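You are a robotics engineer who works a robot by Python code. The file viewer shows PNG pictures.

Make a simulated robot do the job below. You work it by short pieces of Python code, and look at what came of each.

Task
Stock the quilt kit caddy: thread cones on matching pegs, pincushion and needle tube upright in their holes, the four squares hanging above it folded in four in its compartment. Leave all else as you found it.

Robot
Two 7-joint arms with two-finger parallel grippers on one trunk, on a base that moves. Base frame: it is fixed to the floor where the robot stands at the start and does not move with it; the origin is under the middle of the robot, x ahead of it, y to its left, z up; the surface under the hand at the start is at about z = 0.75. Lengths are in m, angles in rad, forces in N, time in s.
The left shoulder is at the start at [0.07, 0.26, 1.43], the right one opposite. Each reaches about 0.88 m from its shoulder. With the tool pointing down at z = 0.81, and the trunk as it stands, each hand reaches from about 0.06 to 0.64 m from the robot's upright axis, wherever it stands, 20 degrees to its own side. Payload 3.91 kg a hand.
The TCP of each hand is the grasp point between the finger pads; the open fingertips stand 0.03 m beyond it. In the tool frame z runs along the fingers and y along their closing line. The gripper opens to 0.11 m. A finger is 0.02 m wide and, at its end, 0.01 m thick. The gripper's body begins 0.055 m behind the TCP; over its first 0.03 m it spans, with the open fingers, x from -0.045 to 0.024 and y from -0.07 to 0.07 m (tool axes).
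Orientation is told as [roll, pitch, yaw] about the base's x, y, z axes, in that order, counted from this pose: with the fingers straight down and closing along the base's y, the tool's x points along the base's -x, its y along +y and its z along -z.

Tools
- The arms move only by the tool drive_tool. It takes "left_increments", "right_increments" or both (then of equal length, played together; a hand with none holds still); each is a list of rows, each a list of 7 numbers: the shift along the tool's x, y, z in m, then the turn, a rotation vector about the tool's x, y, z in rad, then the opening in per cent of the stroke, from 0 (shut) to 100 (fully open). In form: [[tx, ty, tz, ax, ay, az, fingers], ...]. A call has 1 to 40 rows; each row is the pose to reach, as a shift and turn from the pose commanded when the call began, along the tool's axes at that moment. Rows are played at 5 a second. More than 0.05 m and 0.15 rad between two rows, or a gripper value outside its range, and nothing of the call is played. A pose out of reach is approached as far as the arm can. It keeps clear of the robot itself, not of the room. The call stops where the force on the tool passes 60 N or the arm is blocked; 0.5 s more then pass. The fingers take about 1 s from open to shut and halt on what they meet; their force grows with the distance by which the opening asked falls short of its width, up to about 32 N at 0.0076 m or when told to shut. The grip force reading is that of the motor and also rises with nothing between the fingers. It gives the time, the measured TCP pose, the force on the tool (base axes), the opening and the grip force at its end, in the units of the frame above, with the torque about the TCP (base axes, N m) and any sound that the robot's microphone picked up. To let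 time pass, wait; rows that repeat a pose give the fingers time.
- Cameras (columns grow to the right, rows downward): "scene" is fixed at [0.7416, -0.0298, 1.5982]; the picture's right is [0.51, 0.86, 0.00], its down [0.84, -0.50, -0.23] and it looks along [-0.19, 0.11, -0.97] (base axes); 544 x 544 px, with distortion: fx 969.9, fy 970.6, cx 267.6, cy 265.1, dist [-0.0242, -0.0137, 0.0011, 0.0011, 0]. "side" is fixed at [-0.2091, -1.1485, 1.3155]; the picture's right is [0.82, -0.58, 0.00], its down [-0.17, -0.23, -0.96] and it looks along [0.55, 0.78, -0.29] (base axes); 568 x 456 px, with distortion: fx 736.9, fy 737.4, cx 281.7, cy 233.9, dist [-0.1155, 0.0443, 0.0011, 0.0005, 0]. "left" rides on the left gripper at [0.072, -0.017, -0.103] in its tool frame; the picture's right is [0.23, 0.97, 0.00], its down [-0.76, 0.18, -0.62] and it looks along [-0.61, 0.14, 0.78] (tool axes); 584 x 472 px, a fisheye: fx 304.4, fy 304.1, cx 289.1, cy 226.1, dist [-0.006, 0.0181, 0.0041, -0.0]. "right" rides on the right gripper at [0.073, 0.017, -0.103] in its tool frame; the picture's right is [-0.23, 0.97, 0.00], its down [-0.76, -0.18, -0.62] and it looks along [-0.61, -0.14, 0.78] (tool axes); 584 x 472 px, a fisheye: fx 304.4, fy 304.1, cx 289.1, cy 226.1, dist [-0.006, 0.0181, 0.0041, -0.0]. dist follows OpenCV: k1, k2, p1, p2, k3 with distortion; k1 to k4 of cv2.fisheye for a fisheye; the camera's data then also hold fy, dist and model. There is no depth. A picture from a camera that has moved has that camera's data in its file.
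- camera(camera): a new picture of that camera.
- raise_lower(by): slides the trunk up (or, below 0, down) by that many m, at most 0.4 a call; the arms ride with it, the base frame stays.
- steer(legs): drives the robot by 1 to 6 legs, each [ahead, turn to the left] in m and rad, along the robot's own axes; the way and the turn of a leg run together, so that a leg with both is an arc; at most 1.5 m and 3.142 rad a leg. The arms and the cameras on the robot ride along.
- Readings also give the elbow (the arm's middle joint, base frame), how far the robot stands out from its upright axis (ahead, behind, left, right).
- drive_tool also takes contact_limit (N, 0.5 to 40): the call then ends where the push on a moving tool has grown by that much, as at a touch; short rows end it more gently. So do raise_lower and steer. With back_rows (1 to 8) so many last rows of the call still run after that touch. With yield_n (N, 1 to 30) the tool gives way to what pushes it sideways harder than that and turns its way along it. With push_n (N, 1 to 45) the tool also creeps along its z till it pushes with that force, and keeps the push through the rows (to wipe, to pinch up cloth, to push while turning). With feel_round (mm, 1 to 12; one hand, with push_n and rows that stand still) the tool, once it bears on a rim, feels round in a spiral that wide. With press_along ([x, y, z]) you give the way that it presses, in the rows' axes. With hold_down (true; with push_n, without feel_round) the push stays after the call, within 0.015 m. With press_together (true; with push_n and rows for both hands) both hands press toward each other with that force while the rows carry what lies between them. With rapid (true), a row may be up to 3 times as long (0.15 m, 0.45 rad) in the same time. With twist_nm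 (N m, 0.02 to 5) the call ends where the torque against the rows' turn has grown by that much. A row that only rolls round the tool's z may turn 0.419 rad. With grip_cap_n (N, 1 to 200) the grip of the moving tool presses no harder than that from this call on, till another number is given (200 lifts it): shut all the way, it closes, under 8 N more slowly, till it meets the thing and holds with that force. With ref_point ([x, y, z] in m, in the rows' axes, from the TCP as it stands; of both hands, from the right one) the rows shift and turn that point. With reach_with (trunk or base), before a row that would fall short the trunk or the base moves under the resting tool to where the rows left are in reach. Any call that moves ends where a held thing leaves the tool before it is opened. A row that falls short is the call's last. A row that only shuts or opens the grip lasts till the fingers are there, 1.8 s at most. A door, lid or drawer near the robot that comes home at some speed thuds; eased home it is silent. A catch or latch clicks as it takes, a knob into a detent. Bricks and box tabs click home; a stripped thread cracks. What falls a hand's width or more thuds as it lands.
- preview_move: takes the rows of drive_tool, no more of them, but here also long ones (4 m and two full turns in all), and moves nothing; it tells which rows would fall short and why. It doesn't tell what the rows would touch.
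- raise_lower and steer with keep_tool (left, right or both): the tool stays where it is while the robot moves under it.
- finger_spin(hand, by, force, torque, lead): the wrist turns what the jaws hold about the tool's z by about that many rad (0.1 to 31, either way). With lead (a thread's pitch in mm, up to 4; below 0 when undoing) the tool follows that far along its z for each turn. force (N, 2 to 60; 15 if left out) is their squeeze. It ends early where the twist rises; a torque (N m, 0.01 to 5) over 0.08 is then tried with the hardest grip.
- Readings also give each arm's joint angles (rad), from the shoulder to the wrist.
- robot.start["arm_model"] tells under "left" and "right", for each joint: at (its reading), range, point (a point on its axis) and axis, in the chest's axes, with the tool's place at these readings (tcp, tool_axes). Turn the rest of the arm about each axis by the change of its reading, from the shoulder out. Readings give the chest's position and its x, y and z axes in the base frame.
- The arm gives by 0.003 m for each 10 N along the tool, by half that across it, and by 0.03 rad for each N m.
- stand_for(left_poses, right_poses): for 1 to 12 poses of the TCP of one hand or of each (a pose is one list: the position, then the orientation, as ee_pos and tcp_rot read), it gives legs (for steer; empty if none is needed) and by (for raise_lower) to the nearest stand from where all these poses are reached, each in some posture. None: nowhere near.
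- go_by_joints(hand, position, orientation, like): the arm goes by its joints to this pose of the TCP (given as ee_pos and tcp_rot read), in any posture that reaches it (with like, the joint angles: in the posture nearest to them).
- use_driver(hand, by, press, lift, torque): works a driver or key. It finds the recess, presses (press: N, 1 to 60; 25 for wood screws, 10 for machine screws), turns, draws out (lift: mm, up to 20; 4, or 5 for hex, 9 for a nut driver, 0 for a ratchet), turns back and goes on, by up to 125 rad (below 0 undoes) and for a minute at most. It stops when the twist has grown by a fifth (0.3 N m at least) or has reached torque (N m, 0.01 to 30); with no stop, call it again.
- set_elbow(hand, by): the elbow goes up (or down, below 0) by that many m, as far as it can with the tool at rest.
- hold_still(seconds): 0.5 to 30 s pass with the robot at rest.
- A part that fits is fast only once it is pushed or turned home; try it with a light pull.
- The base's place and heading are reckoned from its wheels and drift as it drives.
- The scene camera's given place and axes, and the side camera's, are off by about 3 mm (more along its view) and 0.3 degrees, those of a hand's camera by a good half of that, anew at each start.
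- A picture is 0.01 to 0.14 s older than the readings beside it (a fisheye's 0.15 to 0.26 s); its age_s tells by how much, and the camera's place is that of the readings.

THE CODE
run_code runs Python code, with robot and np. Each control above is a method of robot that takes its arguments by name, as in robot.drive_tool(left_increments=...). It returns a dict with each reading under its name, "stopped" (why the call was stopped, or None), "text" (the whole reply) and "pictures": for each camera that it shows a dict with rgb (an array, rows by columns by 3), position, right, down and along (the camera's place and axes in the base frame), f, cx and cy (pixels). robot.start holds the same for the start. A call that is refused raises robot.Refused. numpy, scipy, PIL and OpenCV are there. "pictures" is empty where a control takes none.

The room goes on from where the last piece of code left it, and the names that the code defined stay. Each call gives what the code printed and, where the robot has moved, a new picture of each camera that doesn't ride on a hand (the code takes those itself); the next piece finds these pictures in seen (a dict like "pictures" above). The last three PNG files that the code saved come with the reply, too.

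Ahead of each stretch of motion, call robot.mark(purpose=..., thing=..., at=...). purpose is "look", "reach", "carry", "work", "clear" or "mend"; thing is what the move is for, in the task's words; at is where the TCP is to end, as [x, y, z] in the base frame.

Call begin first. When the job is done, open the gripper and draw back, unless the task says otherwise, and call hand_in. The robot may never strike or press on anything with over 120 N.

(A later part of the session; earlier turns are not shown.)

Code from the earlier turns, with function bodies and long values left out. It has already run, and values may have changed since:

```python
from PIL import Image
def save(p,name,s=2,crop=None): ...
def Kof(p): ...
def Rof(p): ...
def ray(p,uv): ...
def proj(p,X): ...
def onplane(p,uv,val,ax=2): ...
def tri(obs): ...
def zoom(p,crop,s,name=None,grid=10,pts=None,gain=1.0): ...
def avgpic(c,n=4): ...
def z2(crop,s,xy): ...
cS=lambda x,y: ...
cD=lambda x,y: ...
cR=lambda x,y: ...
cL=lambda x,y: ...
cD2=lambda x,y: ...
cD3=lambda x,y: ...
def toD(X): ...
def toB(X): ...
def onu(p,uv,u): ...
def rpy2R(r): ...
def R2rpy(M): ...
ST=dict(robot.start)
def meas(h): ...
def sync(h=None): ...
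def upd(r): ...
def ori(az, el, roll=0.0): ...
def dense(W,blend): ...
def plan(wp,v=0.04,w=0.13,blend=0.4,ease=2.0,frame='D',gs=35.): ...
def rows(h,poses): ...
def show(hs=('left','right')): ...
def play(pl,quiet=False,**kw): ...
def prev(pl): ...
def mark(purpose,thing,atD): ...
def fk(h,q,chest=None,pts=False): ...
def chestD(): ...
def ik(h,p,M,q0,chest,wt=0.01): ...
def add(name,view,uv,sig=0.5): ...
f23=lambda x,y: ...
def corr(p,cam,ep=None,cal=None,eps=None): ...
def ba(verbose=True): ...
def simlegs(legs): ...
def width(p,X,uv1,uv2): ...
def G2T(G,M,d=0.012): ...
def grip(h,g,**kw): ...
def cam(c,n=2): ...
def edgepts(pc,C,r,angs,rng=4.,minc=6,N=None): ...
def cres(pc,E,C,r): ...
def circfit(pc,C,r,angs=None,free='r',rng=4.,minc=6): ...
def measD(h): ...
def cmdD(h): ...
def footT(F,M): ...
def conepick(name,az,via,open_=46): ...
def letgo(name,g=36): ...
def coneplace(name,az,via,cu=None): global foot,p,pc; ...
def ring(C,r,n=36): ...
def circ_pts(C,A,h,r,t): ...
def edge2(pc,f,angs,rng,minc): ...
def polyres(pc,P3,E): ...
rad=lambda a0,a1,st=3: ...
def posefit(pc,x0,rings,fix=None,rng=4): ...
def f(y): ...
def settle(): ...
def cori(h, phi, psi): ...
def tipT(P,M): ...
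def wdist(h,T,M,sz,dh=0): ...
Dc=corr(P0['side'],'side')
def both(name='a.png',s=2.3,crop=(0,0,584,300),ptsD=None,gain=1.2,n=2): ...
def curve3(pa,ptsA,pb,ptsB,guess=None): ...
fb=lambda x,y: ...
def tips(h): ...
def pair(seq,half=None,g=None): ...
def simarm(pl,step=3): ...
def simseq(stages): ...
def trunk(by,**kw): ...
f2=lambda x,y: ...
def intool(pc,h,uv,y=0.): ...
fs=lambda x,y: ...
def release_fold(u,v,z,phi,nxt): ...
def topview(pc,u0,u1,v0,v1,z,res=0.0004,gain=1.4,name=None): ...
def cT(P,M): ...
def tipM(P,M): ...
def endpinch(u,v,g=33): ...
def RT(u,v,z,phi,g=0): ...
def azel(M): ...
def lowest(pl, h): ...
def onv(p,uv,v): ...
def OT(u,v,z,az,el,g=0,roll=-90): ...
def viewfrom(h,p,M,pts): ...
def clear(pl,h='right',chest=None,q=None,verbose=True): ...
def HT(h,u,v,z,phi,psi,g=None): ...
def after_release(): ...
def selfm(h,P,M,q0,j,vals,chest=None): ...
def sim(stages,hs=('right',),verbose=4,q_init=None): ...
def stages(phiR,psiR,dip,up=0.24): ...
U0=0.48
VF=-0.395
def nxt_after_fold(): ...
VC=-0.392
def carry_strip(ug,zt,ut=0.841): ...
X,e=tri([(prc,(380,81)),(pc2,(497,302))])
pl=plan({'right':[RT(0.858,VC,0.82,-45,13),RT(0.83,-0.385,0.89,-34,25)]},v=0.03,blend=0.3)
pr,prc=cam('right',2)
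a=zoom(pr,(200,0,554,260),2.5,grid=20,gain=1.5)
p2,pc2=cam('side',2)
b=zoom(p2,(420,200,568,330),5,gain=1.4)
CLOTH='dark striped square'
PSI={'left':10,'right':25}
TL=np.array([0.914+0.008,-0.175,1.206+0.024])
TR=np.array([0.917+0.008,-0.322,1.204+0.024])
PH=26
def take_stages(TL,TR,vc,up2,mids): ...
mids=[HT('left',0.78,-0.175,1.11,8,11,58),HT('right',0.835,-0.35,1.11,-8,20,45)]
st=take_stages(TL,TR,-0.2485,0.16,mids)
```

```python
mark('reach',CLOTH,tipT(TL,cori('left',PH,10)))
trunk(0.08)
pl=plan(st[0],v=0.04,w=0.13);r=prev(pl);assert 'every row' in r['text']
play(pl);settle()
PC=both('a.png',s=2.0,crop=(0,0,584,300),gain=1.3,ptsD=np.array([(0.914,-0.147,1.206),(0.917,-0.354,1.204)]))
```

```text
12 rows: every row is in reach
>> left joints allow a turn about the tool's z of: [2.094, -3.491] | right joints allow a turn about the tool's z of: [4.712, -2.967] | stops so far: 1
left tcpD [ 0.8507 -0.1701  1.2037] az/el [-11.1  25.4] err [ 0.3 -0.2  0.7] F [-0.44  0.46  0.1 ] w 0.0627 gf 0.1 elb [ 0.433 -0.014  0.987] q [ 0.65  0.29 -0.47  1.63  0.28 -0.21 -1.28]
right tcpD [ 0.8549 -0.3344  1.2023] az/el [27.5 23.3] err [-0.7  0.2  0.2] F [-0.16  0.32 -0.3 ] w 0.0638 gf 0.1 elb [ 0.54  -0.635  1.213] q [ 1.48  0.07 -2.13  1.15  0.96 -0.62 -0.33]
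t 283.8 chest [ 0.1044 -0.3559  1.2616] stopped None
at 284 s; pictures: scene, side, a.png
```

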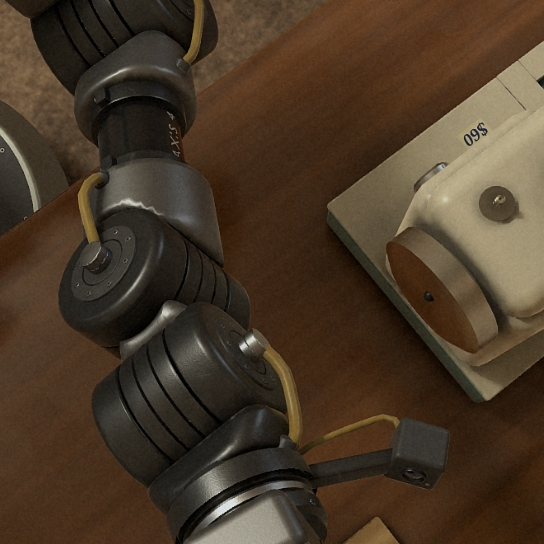

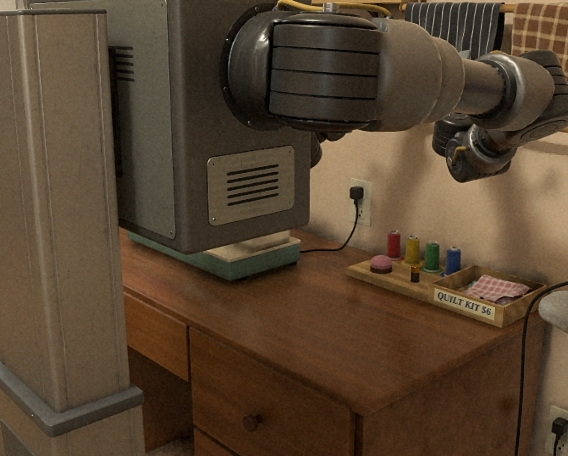

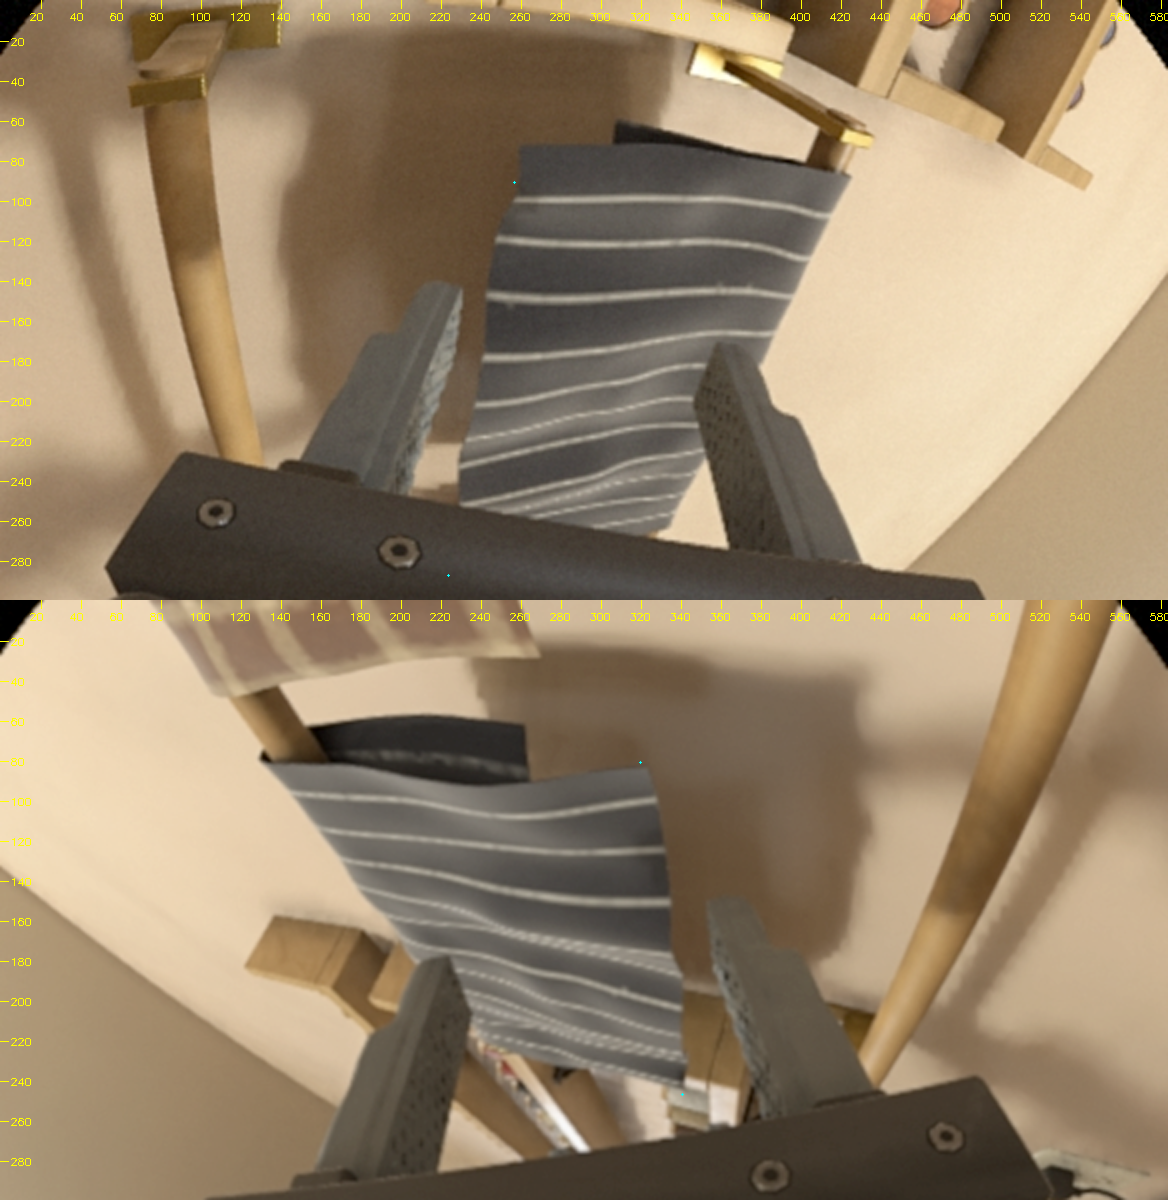

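```python
pr,prc=cam('right',3);pq,pqc=cam('left',3)
a=zoom(Dc,(400,30,510,90),10,gain=1.6);b=zoom(pr,(290,70,370,255),5,gain=1.5);c=zoom(pq,(215,60,295,260),4.625,gain=1.5)
bc=np.hstack([c,b]);Image.fromarray(a).save('a.png');Image.fromarray(bc).save('b.png')
```

```text
at 284 s; pictures: a.png, b.png
```

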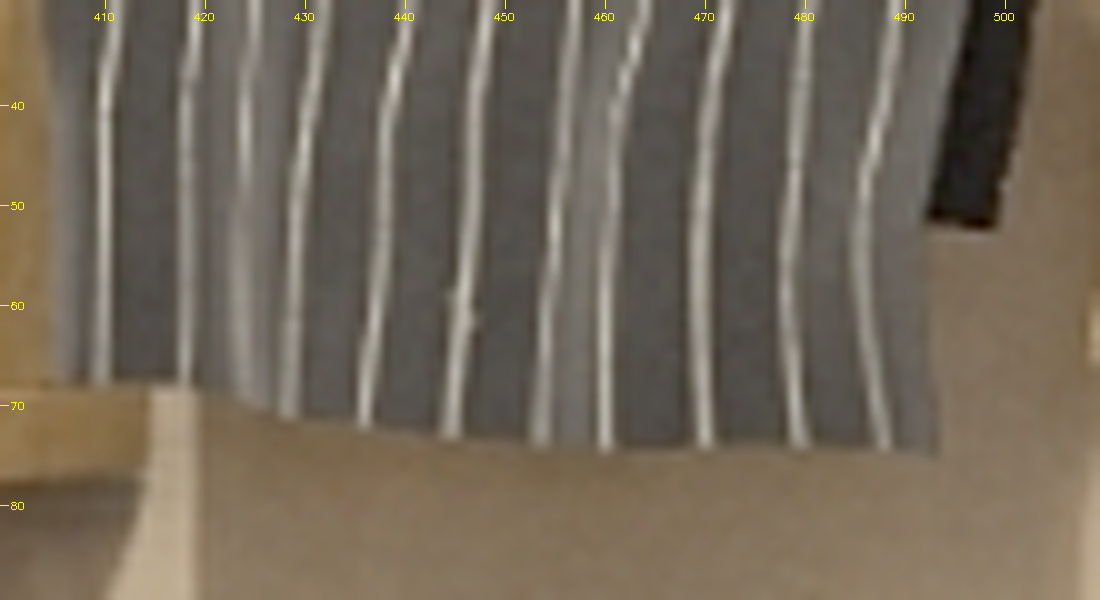

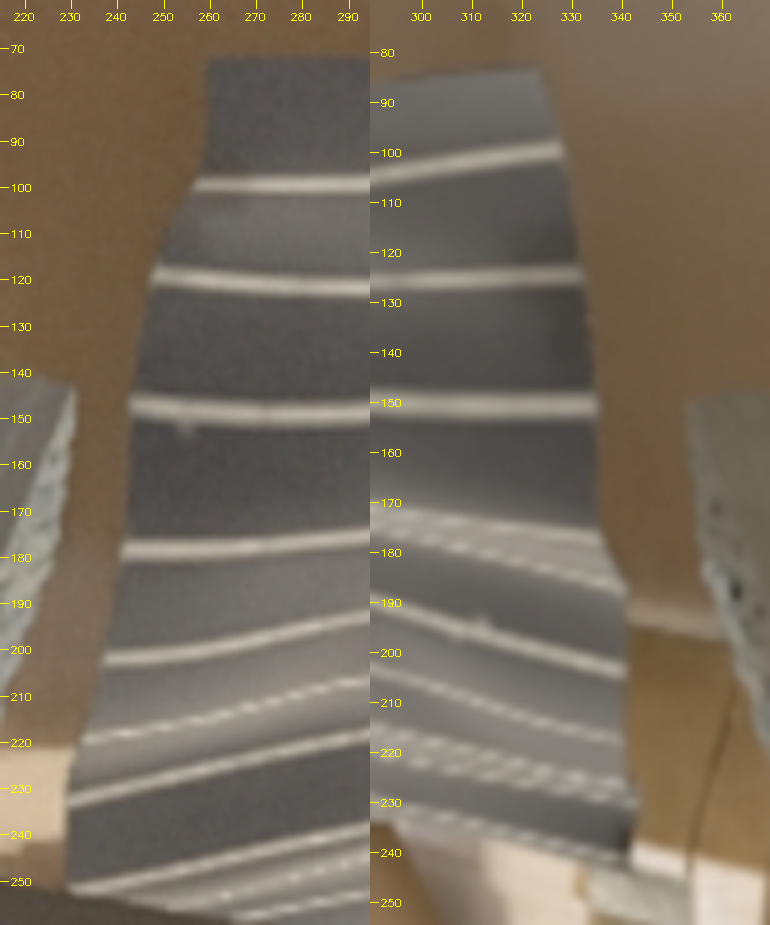

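```python
S_=[(404.3,67.5),(409.7,67.8),(418,68.2),(424.3,69.8),(428.5,71.4),(436,72.4),(444.6,73.2),(453.6,74),(460,74.5),(470,74.4),(479.6,74.3),(488.2,74.5),(493.5,75.2)]
Lp=[(259.5,72),(256.5,99.3),(247.7,119),(242.7,147.3),(240.8,178.5),(237,202),(232,220),(229,233),(229.5,252)]
Rp=[(323.5,83.5),(328,99.5),(332,124.3),(335,150.5),(335.5,177),(341,187),(341,204),(340,218),(341,226.5),(343,230)]
for off in(0,1):
    print('off',off)
    for i in range(off,len(Lp)):
        X,e=tri([(Dc,S_[i-off]),(pqc,Lp[i])]);print(i,toD(X).round(4),np.abs(e).max())
for i in range(len(Rp)):
    X,e=tri([(Dc,S_[12-i]),(prc,Rp[i])]);print('R',12-i,toD(X).round(4),np.abs(e).max())
print(toD(tri([(Dc,(499,52.3)),(prc,(262,62))])[0]))
```

```text
off 0
0 [ 0.9193 -0.1391  1.206 ] 3.3
1 [ 0.9175 -0.1545  1.2064] 3.4
2 [ 0.9244 -0.171   1.2062] 3.0
3 [ 0.9213 -0.1894  1.2045] 3.4
4 [ 0.9122 -0.2066  1.2028] 3.3
5 [ 0.9109 -0.2261  1.202 ] 3.1
6 [ 0.9127 -0.246   1.2013] 2.4
7 [ 0.9161 -0.2651  1.2012] 2.7
8 [ 0.911  -0.2835  1.2015] 2.4
off 1
1 [ 0.908  -0.1489  1.2048] 1.3
2 [ 0.9102 -0.1616  1.2039] 3.0
3 [ 0.9119 -0.1815  1.2043] 2.6
4 [ 0.9066 -0.201   1.2032] 1.1
5 [ 0.9013 -0.2153  1.201 ] 1.2
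6 [ 0.9024 -0.233   1.1999] 1.4
7 [ 0.9059 -0.2512  1.1998] 0.6
8 [ 0.9044 -0.2733  1.2005] 0.5
R 12 [ 0.9162 -0.3548  1.2023] 2.5
R 11 [ 0.9192 -0.3416  1.2025] 2.0
R 10 [ 0.9181 -0.3236  1.2018] 1.0
R 9 [ 0.9147 -0.3044  1.2007] 0.4
R 8 [ 0.908  -0.286   1.1998] 0.0
R 7 [ 0.9129 -0.2676  1.199 ] 0.4
R 6 [ 0.9103 -0.2479  1.1995] 0.4
R 5 [ 0.9077 -0.229   1.2003] 0.0
R 4 [ 0.9094 -0.2094  1.201 ] 0.0
R 3 [ 0.9131 -0.1955  1.2021] 1.2
[ 0.9375 -0.3509  1.2452]
at 284 s; pictures: none, as the robot has not moved
```

```python
hl=onu(pqc,(249,114),0.921);hr=onu(prc,(331,117),0.918);print(hl,hr)
TL=np.array([0.921+0.008,-0.169,hl[2]+0.024]);TR=np.array([0.918+0.008,-0.321,hr[2]+0.024])
st=take_stages(TL,TR,-0.245,0.16,mids)
pl=plan(st[1],v=0.02,ease=1.5);r=prev(pl);assert 'every row' in r['text']
play(pl,quiet=True)
PC=both('b.png',s=2.0,crop=(100,0,500,300),gain=1.3,n=1)
play(plan({h:[(None,None,0)] for h in('left','right')},ease=0,gs=20.))
PC=both('a.png',s=2.0,crop=(100,0,500,300),gain=1.3,n=1)
```

```text
[ 0.921  -0.1653  1.2069] [ 0.918  -0.3287  1.2015]
5 rows: every row is in reach
>> left joints allow a turn about the tool's z of: [2.967, -3.491] | right joints allow a turn about the tool's z of: [4.712, -3.142] | stops so far: 1
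>> left joints allow a turn about the tool's z of: [2.967, -3.491] | right joints allow a turn about the tool's z of: [4.712, -3.142] | stops so far: 1
left tcpD [ 0.9031 -0.1639  1.2179] az/el [-11.   25.3] err [ 0.6  0.  -0.1] F [-0.64  0.49  0.1 ] w 0.0019 gf 32.0 elb [ 0.468 -0.026  1.019] q [ 0.78  0.26 -0.47  1.41  0.23 -0.13 -1.23]
right tcpD [ 0.9014 -0.3339  1.2131] az/el [27.4 23.2] err [-0.1 -0.3 -0.4] F [0.03 0.2  0.  ] w 0.0019 gf 31.7 elb [ 0.539 -0.61   1.206] q [ 1.46  0.01 -2.06  0.89  0.81 -0.48 -0.18]
t 292.6 chest [ 0.1048 -0.3559  1.2615] stopped None
at 293 s; pictures: scene, side, b.png, a.png
```

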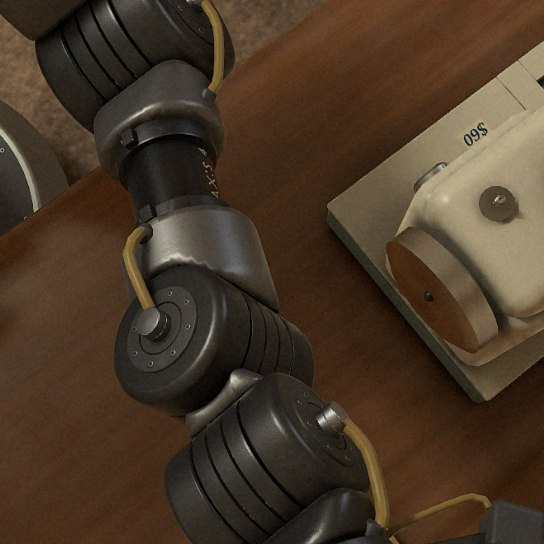

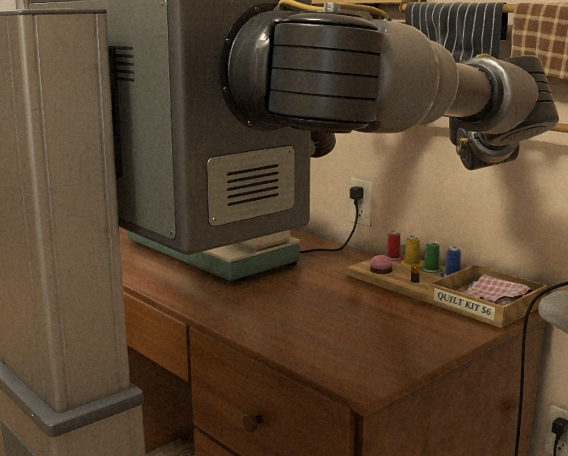

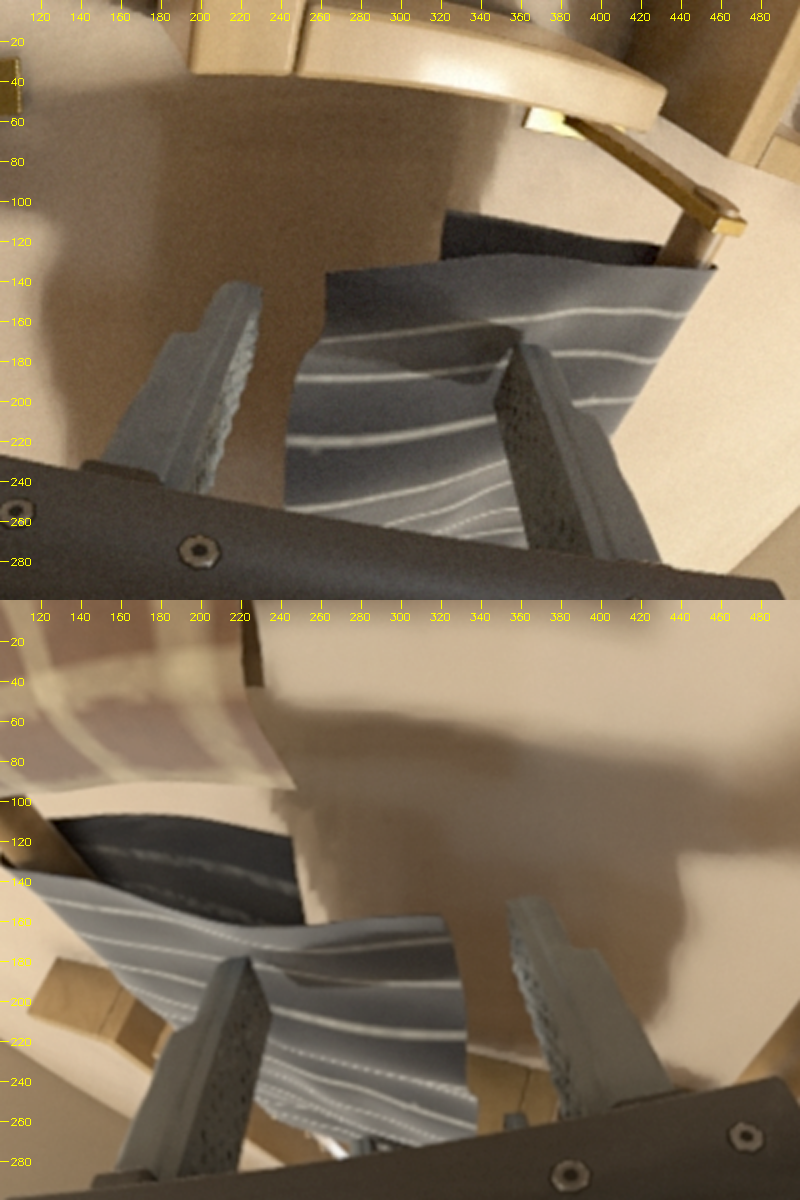

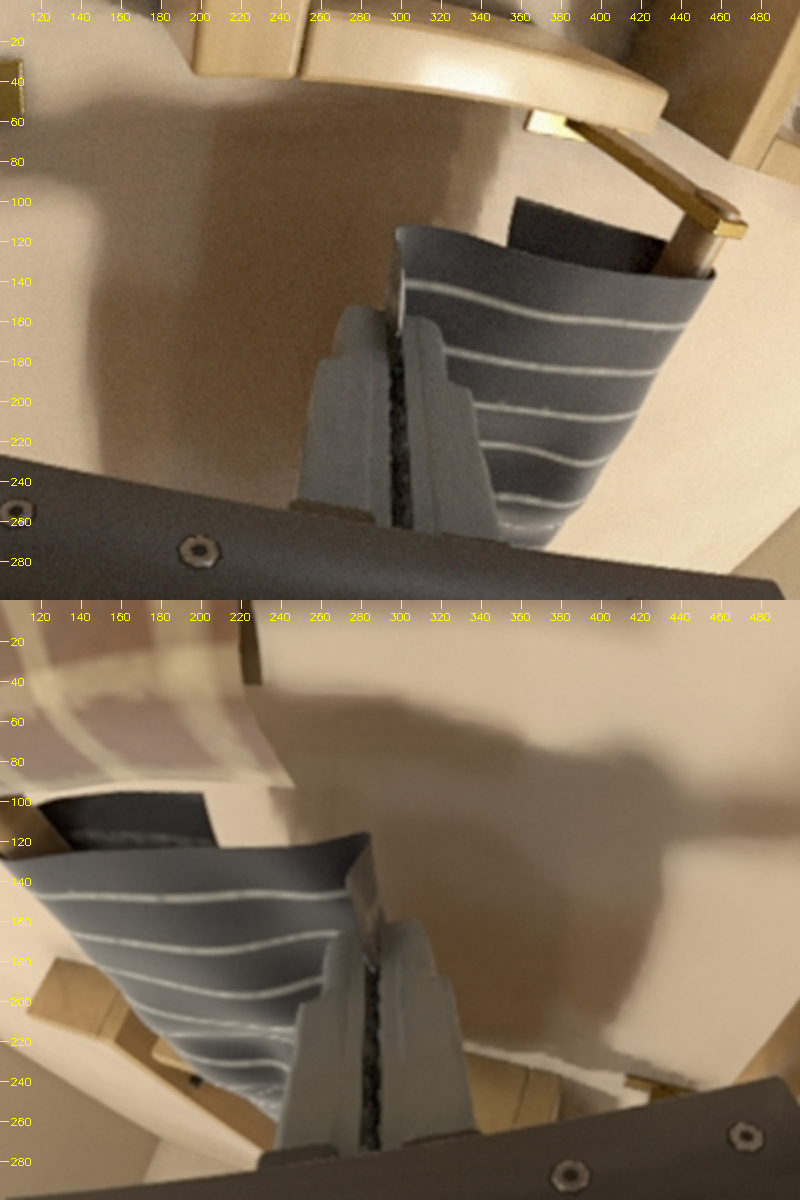

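```python
HALF=0.079;VF=-0.398
st=take_stages(TL,TR,-0.245,0.157,mids)
mark('carry',CLOTH,st[4]['left'][-1][0])
pl=plan(st[2],v=0.025,w=0.1);r=prev(pl);assert 'every row' in r['text']
play(pl,quiet=True)
r=trunk(0.157);show()
assert ST['left_width']>0.0008 and ST['right_width']>0.0008 and not ST['stopped']
PC=both('a.png',s=1.6,crop=(0,0,584,330),gain=1.3,n=1)
pl=plan(st[4],v=0.032,ease=3.0);r=prev(pl)
```

```text
8 rows: every row is in reach
>> left joints allow a turn about the tool's z of: [2.443, -2.618] | right joints allow a turn about the tool's z of: [3.84, -4.014] | stops so far: 1
left tcpD [ 0.7813 -0.1604  1.4088] az/el [-10.    4.2] err [ 0.7  0.5 -1.1] F [-0.45 -1.05  0.  ] w 0.0019 gf 31.9 elb [0.445 0.03  1.172] q [ 0.72  0.41 -0.39  2.06 -0.06 -1.01 -0.97]
right tcpD [ 0.7836 -0.3367  1.4091] az/el [25.   3.6] err [ 0.7  0.1 -1. ] F [-0.12  1.33 -0.2 ] w 0.0019 gf 31.9 elb [ 0.531 -0.712  1.446] q [ 1.67  0.29 -1.82  1.75  0.26 -0.98 -0.03]
t 297.4 chest [ 0.1052 -0.3558  1.417 ] stopped None
22 rows: left hand would fall short: row 6 (row 6: the arm would meet the robot's body; short by 0.008 m and 0.0 rad; another posture of the arm reaches the last pose; with reach_with the robot looks for a place from which the rows are in reach)
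at 298 s; pictures: scene, side, a.png
```

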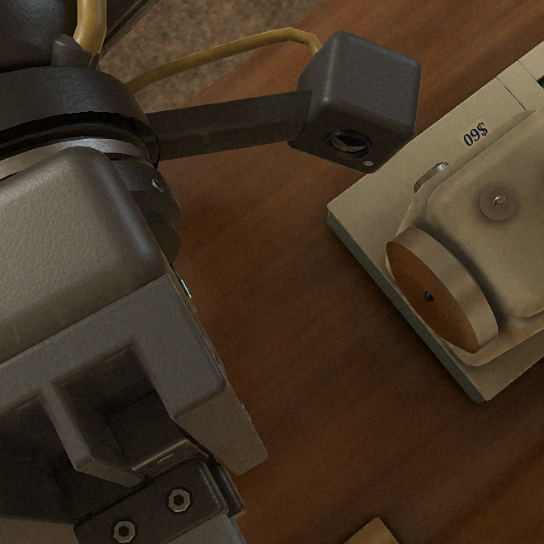

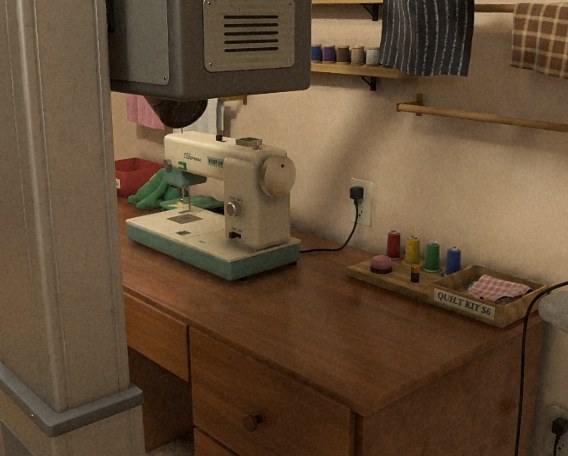

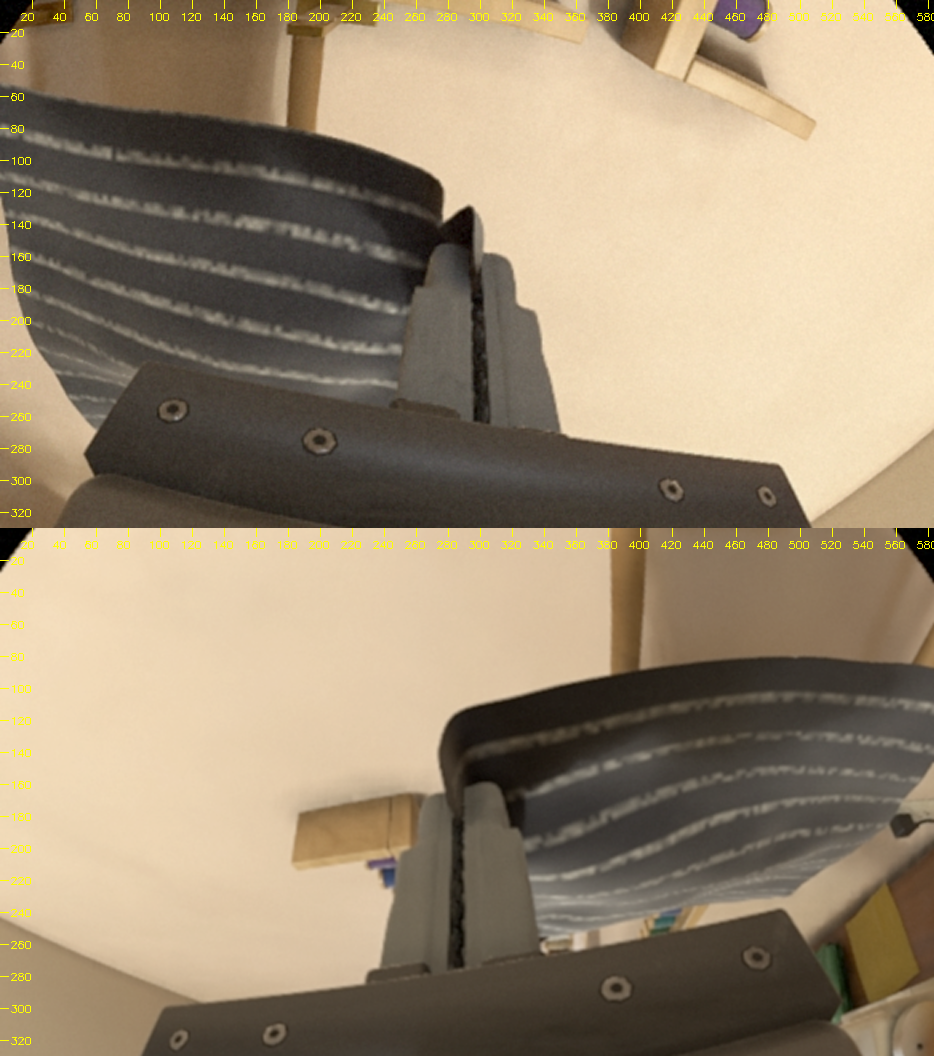

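```python
HALF=0.0778
for sq in([(0.775,-0.27,1.33,-2),(0.71,-0.33,1.19,-13),(0.59,VF+0.01,1.05,-25)],[(0.78,-0.26,1.30,-4),(0.71,-0.31,1.15,-16),(0.59,VF+0.02,1.04,-26)]):
    pl=plan(pair(sq+[(U0+0.003,VF,0.985,-32)]),v=0.032,ease=3.0);r=prev(pl)
    if 'every row' in r['text']: break
assert 'every row' in r['text']
play(pl);settle()
PC={};raw={}
for h in('left','right','side'): raw[h],PC[h]=cam(h,1)
a=zoom(raw['left'],(40,0,330,280),2.5,grid=20,gain=1.7);b=zoom(raw['right'],(260,0,550,280),2.5,grid=20,gain=1.7);c=zoom(raw['side'],(305,260,445,400),5,gain=1.5)
Image.fromarray(np.hstack([a,b])).save('a.png');Image.fromarray(c).save('b.png')
```

```text
21 rows: every row is in reach
>> left joints allow a turn about the tool's z of: [1.047, -3.142] | right joints allow a turn about the tool's z of: [4.014, -1.92] | stops so far: 1
left tcpD [ 0.4584 -0.3148  1.0007] az/el [-11.6 -31.4] err [0.4 0.3 0. ] F [-0.5   0.07  0.3 ] w 0.0019 gf 32.0 elb [ 0.072 -0.114  1.055] q [-0.35  0.01 -0.9   2.14  0.94 -0.58 -1.97]
right tcpD [ 0.4607 -0.4902  0.999 ] az/el [ 29.1 -28.6] err [ 1.  -1.6 -0.4] F [-0.03  0.51  0.2 ] w 0.0019 gf 31.9 elb [ 0.306 -0.839  1.142] q [ 0.55  0.67 -2.    2.22  1.19 -0.7  -1.04]
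t 302.7 chest [ 0.1048 -0.356   1.4168] stopped None
at 303 s; pictures: scene, side, a.png, b.png
```

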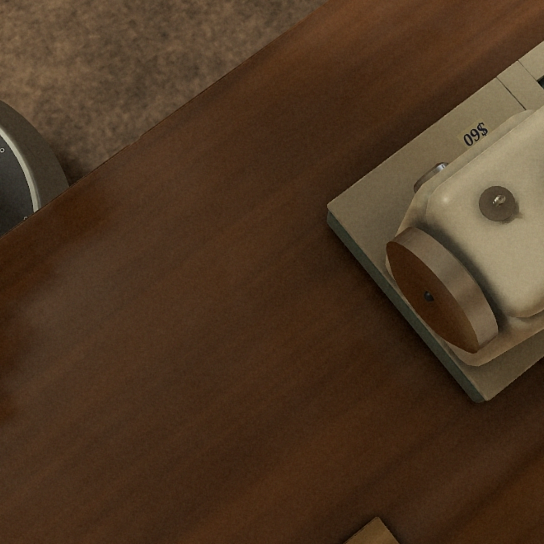

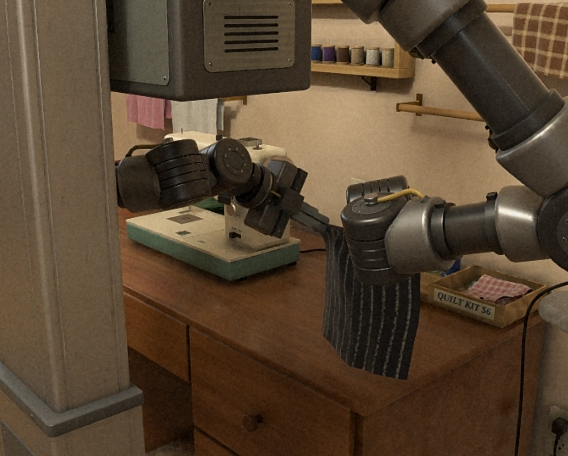

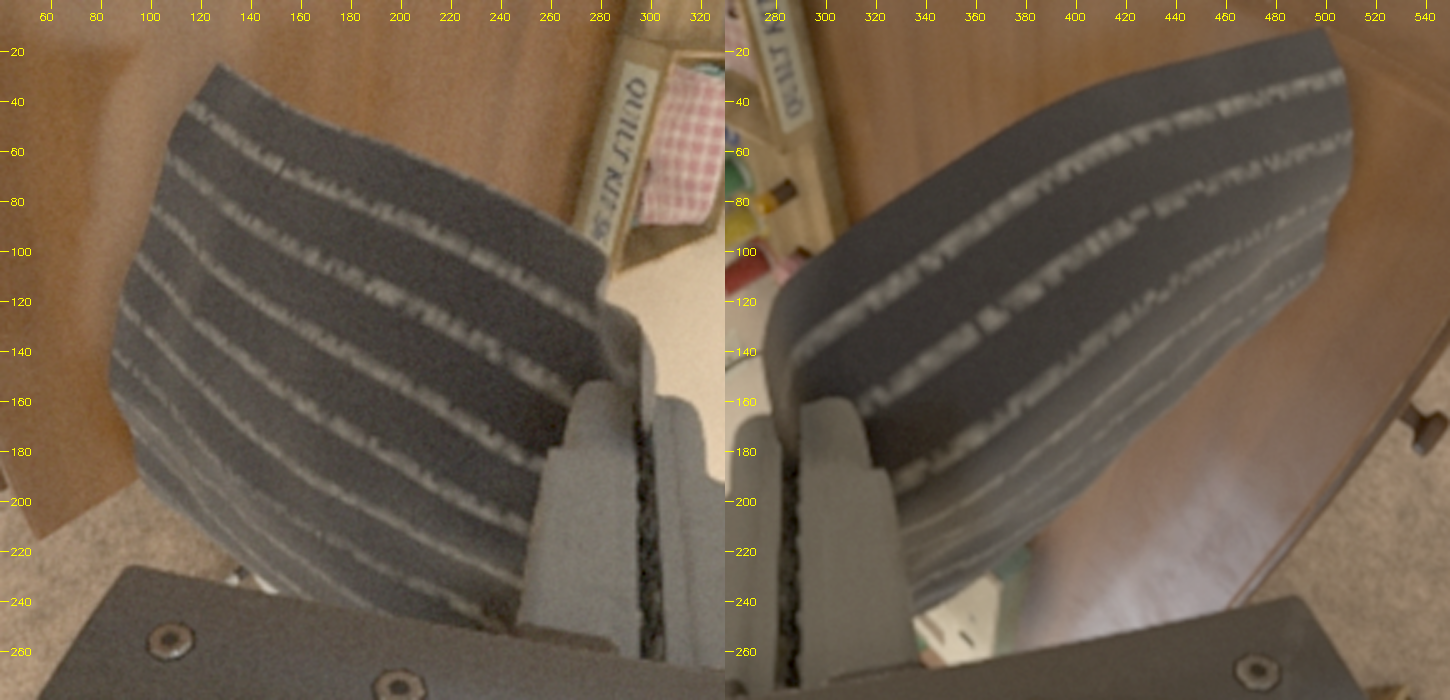

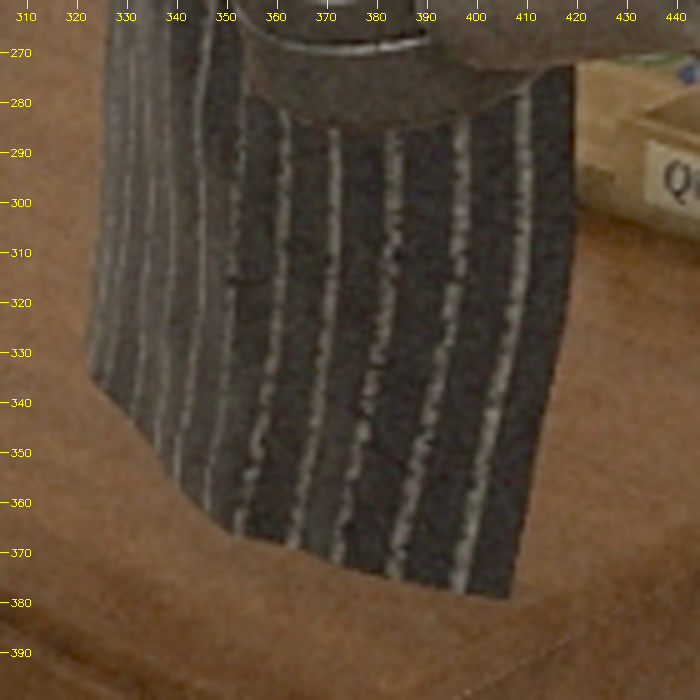

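```python
for obs in[[(PC['left'],(127,24)),(PC['side'],(322,334))],[(PC['right'],(499,11)),(PC['side'],(406.5,379.5))],[(PC['right'],(499,108)),(PC['side'],(352,367))],[(PC['left'],(84,139)),(PC['side'],(346,363))]]:
    X,e=tri(obs);print(toD(X).round(4),e)
```

```text
[ 0.5192 -0.2908  0.7707] [array([-3.8, -1.5]), array([ 1.8, -1.2])]
[ 0.4825 -0.4996  0.7718] [array([-0.2, -1.1]), array([-0.6, -0.2])]
[ 0.4557 -0.411   0.7711] [array([ 0.3, -1.3]), array([-0.6, -0.5])]
[ 0.4642 -0.3936  0.769 ] [array([-1.4, -0.4]), array([ 0.8, -0.5])]
at 303 s; pictures: none, as the robot has not moved
```

```python
mark('work',CLOTH,pair([(0.524,VF,0.767,-47)])['left'][0][0])
VF=-0.401
pl=plan(pair([(0.463,VF,0.972,-32),(0.475,VF,0.962,-32),(0.518,VF,0.954,-35),(0.606,VF,0.86,-44)]),v=0.022,blend=0.4);r=prev(pl);assert 'every row' in r['text']
play(pl);settle()
PC=both('a.png',s=1.6,crop=(0,0,584,330),gain=1.6)
a=topview(PC['right'],0.43,0.65,-0.55,-0.25,0.752,res=0.0004,gain=1.7)
b=topview(PC['left'],0.43,0.65,-0.55,-0.25,0.752,res=0.0004,gain=1.7)
Image.fromarray(np.hstack([b,a])).save('b.png')
```

```text
12 rows: every row is in reach
>> left joints allow a turn about the tool's z of: [4.363, -0.698] | right joints allow a turn about the tool's z of: [4.363, -3.316] | stops so far: 1
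left tcpD [ 0.5853 -0.3184  0.8808] az/el [-13.7 -42.9] err [ 0.6 -0.3  0.3] F [-0.36  0.35  0.7 ] w 0.0019 gf 31.8 elb [ 0.201 -0.114  1.038] q [-0.02  0.02 -0.68  1.61  0.49 -0.76 -1.41]
right tcpD [ 0.5864 -0.4933  0.8793] az/el [ 33.  -38.8] err [ 0.2 -1.8  0.4] F [-0.16  0.32  0.  ] w 0.0019 gf 32.4 elb [ 0.384 -0.812  1.176] q [ 0.79  0.58 -1.92  1.63  0.36 -0.58 -0.06]
t 306.1 chest [ 0.1042 -0.3561  1.4169] stopped None
at 307 s; pictures: scene, side, a.png, b.png
```

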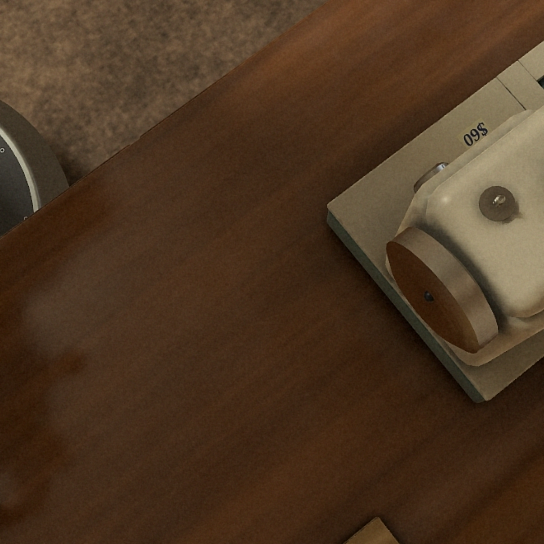

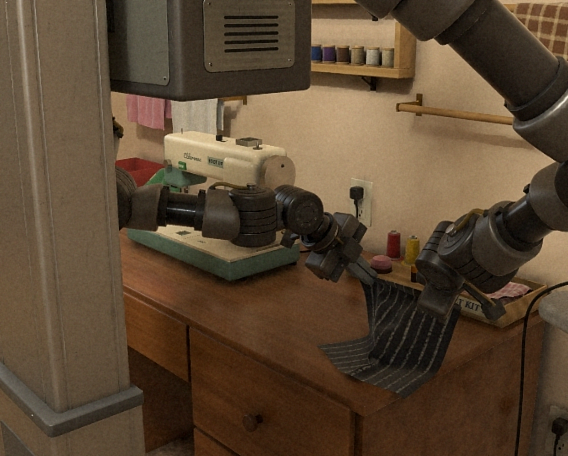

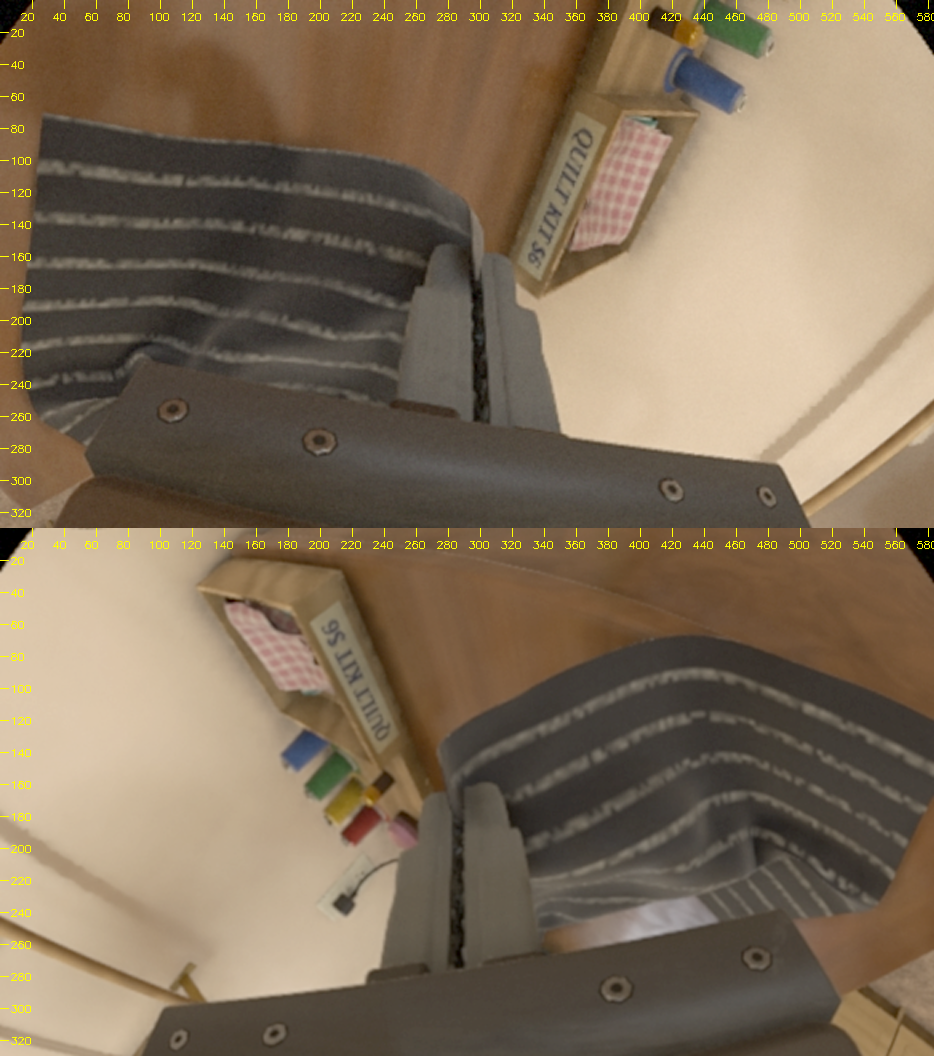

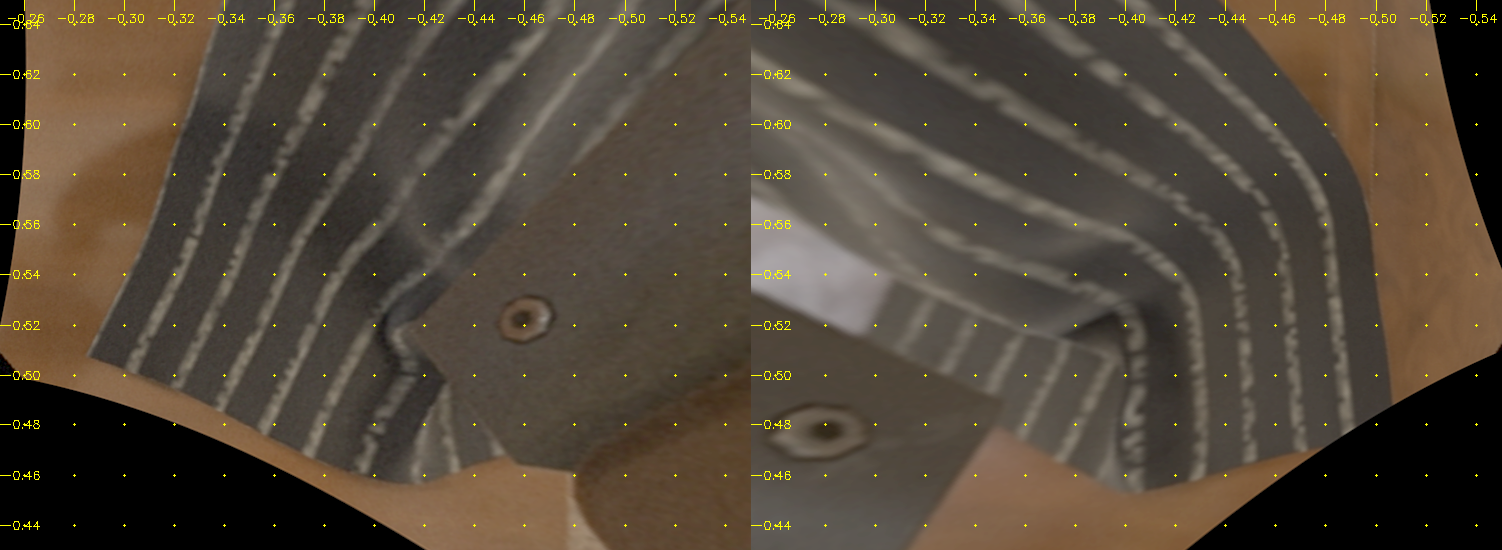

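```python
mark('mend',CLOTH,pair([(0.668,VF,0.805,-44)])['left'][0][0])
pl=plan(pair([(0.668,VF,0.805,-44)]),v=0.02);r=prev(pl);assert 'every row' in r['text'] and clear(pl)>0.02
play(pl);settle()
PC=both('a.png',s=1.6,crop=(0,0,584,330),gain=1.6)
p2,pc2=cam('side',2);zoom(p2,(290,280,490,420),5,'b.png',gain=1.6);
```

```text
7 rows: every row is in reach
clear [0.124 0.116 0.107 0.1   0.09  0.08  0.077]
>> left joints allow a turn about the tool's z of: [4.014, -0.524] | right joints allow a turn about the tool's z of: [4.538, -3.491] | stops so far: 1
left tcpD [ 0.6468 -0.3184  0.8255] az/el [-13.7 -42.9] err [ 0.1 -0.4 -0. ] F [-0.54  0.48  0.3 ] w 0.0019 gf 31.6 elb [ 0.26  -0.132  1.046] q [ 0.14 -0.03 -0.6   1.24  0.31 -0.57 -1.25]
right tcpD [ 0.6491 -0.4937  0.8243] az/el [ 33.  -39.2] err [ 0.9 -2.1  0.4] F [ 0.01  0.81 -0.1 ] w 0.0019 gf 31.6 elb [ 0.399 -0.762  1.155] q [ 0.77  0.44 -1.86  1.23  0.26 -0.35  0.05]
t 308.5 chest [ 0.1044 -0.3561  1.4168] stopped None
at 309 s; pictures: scene, side, a.png, b.png
```

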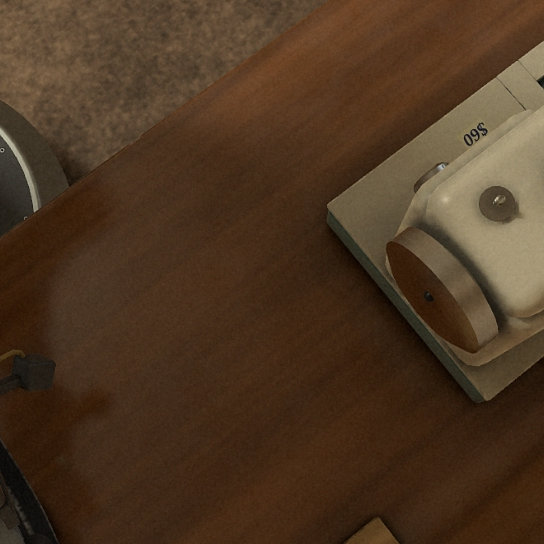

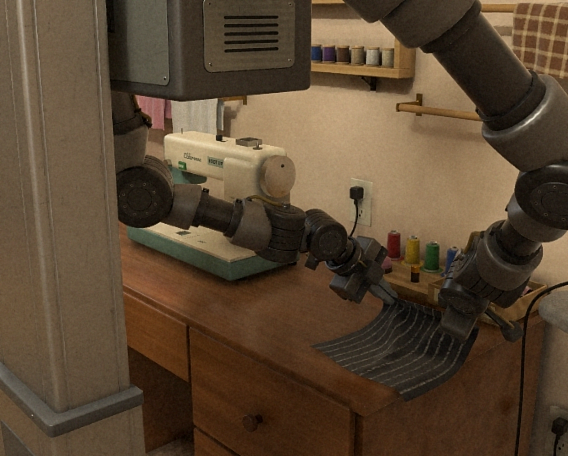

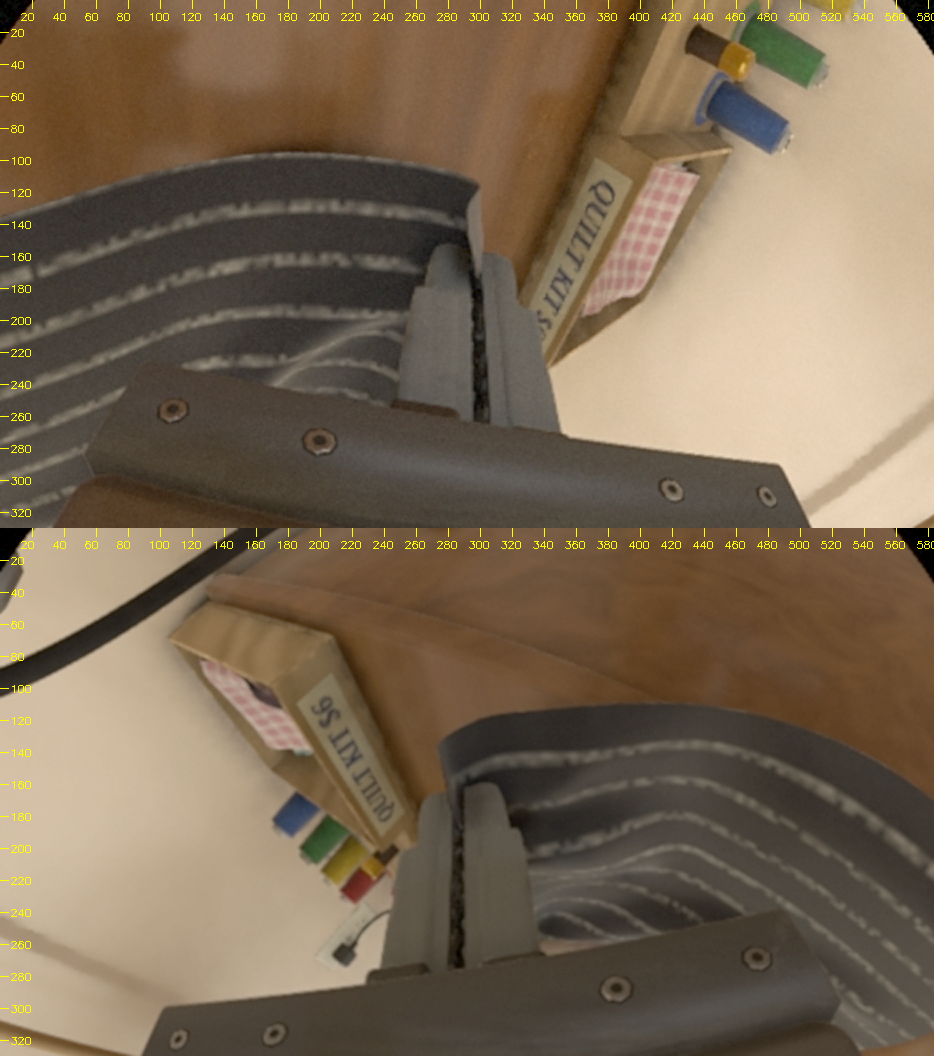

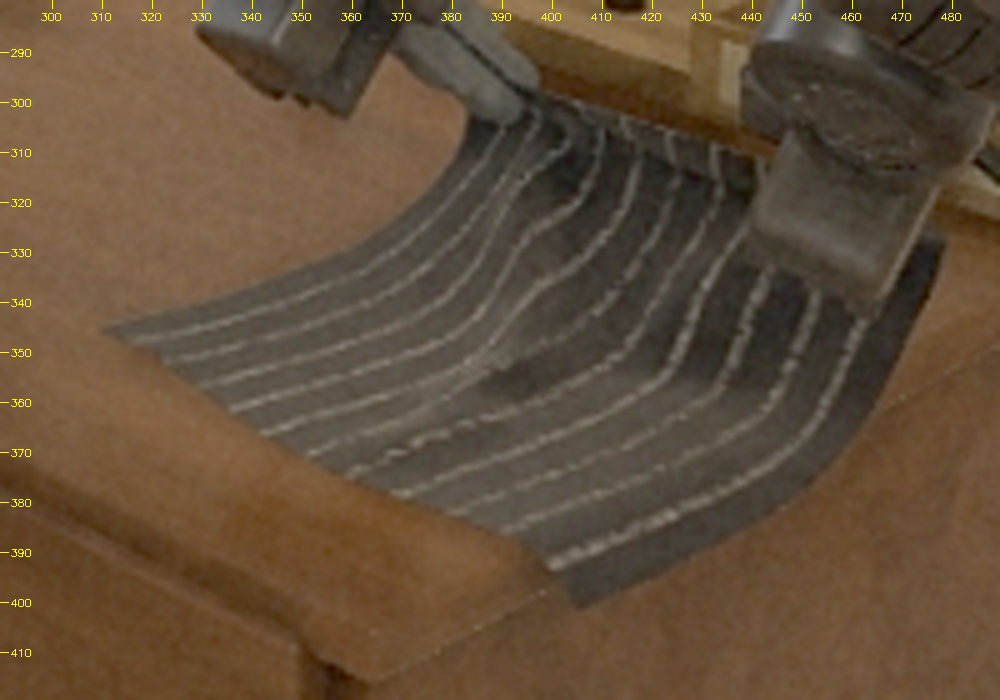

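```python
for px in[(310,345.5),(319.5,348.5),(336,361.5),(351,370.5),(360,375),(380,382),(390,386.5)]: print(px,toD(onplane(pc2,px,0.751)).round(4))
topview(pc2,0.43,0.70,-0.55,-0.25,0.752,res=0.0004,gain=1.8,name='a.png');
```

```text
(310, 345.5) [ 0.4942 -0.2813  0.751 ]
(319.5, 348.5) [ 0.4974 -0.3013  0.751 ]
(336, 361.5) [ 0.4811 -0.3552  0.751 ]
(351, 370.5) [ 0.4746 -0.3944  0.751 ]
(360, 375) [ 0.4732 -0.415   0.751 ]
(380, 382) [ 0.4779 -0.4529  0.751 ]
(390, 386.5) [ 0.4776 -0.4733  0.751 ]
at 309 s; pictures: a.png
```

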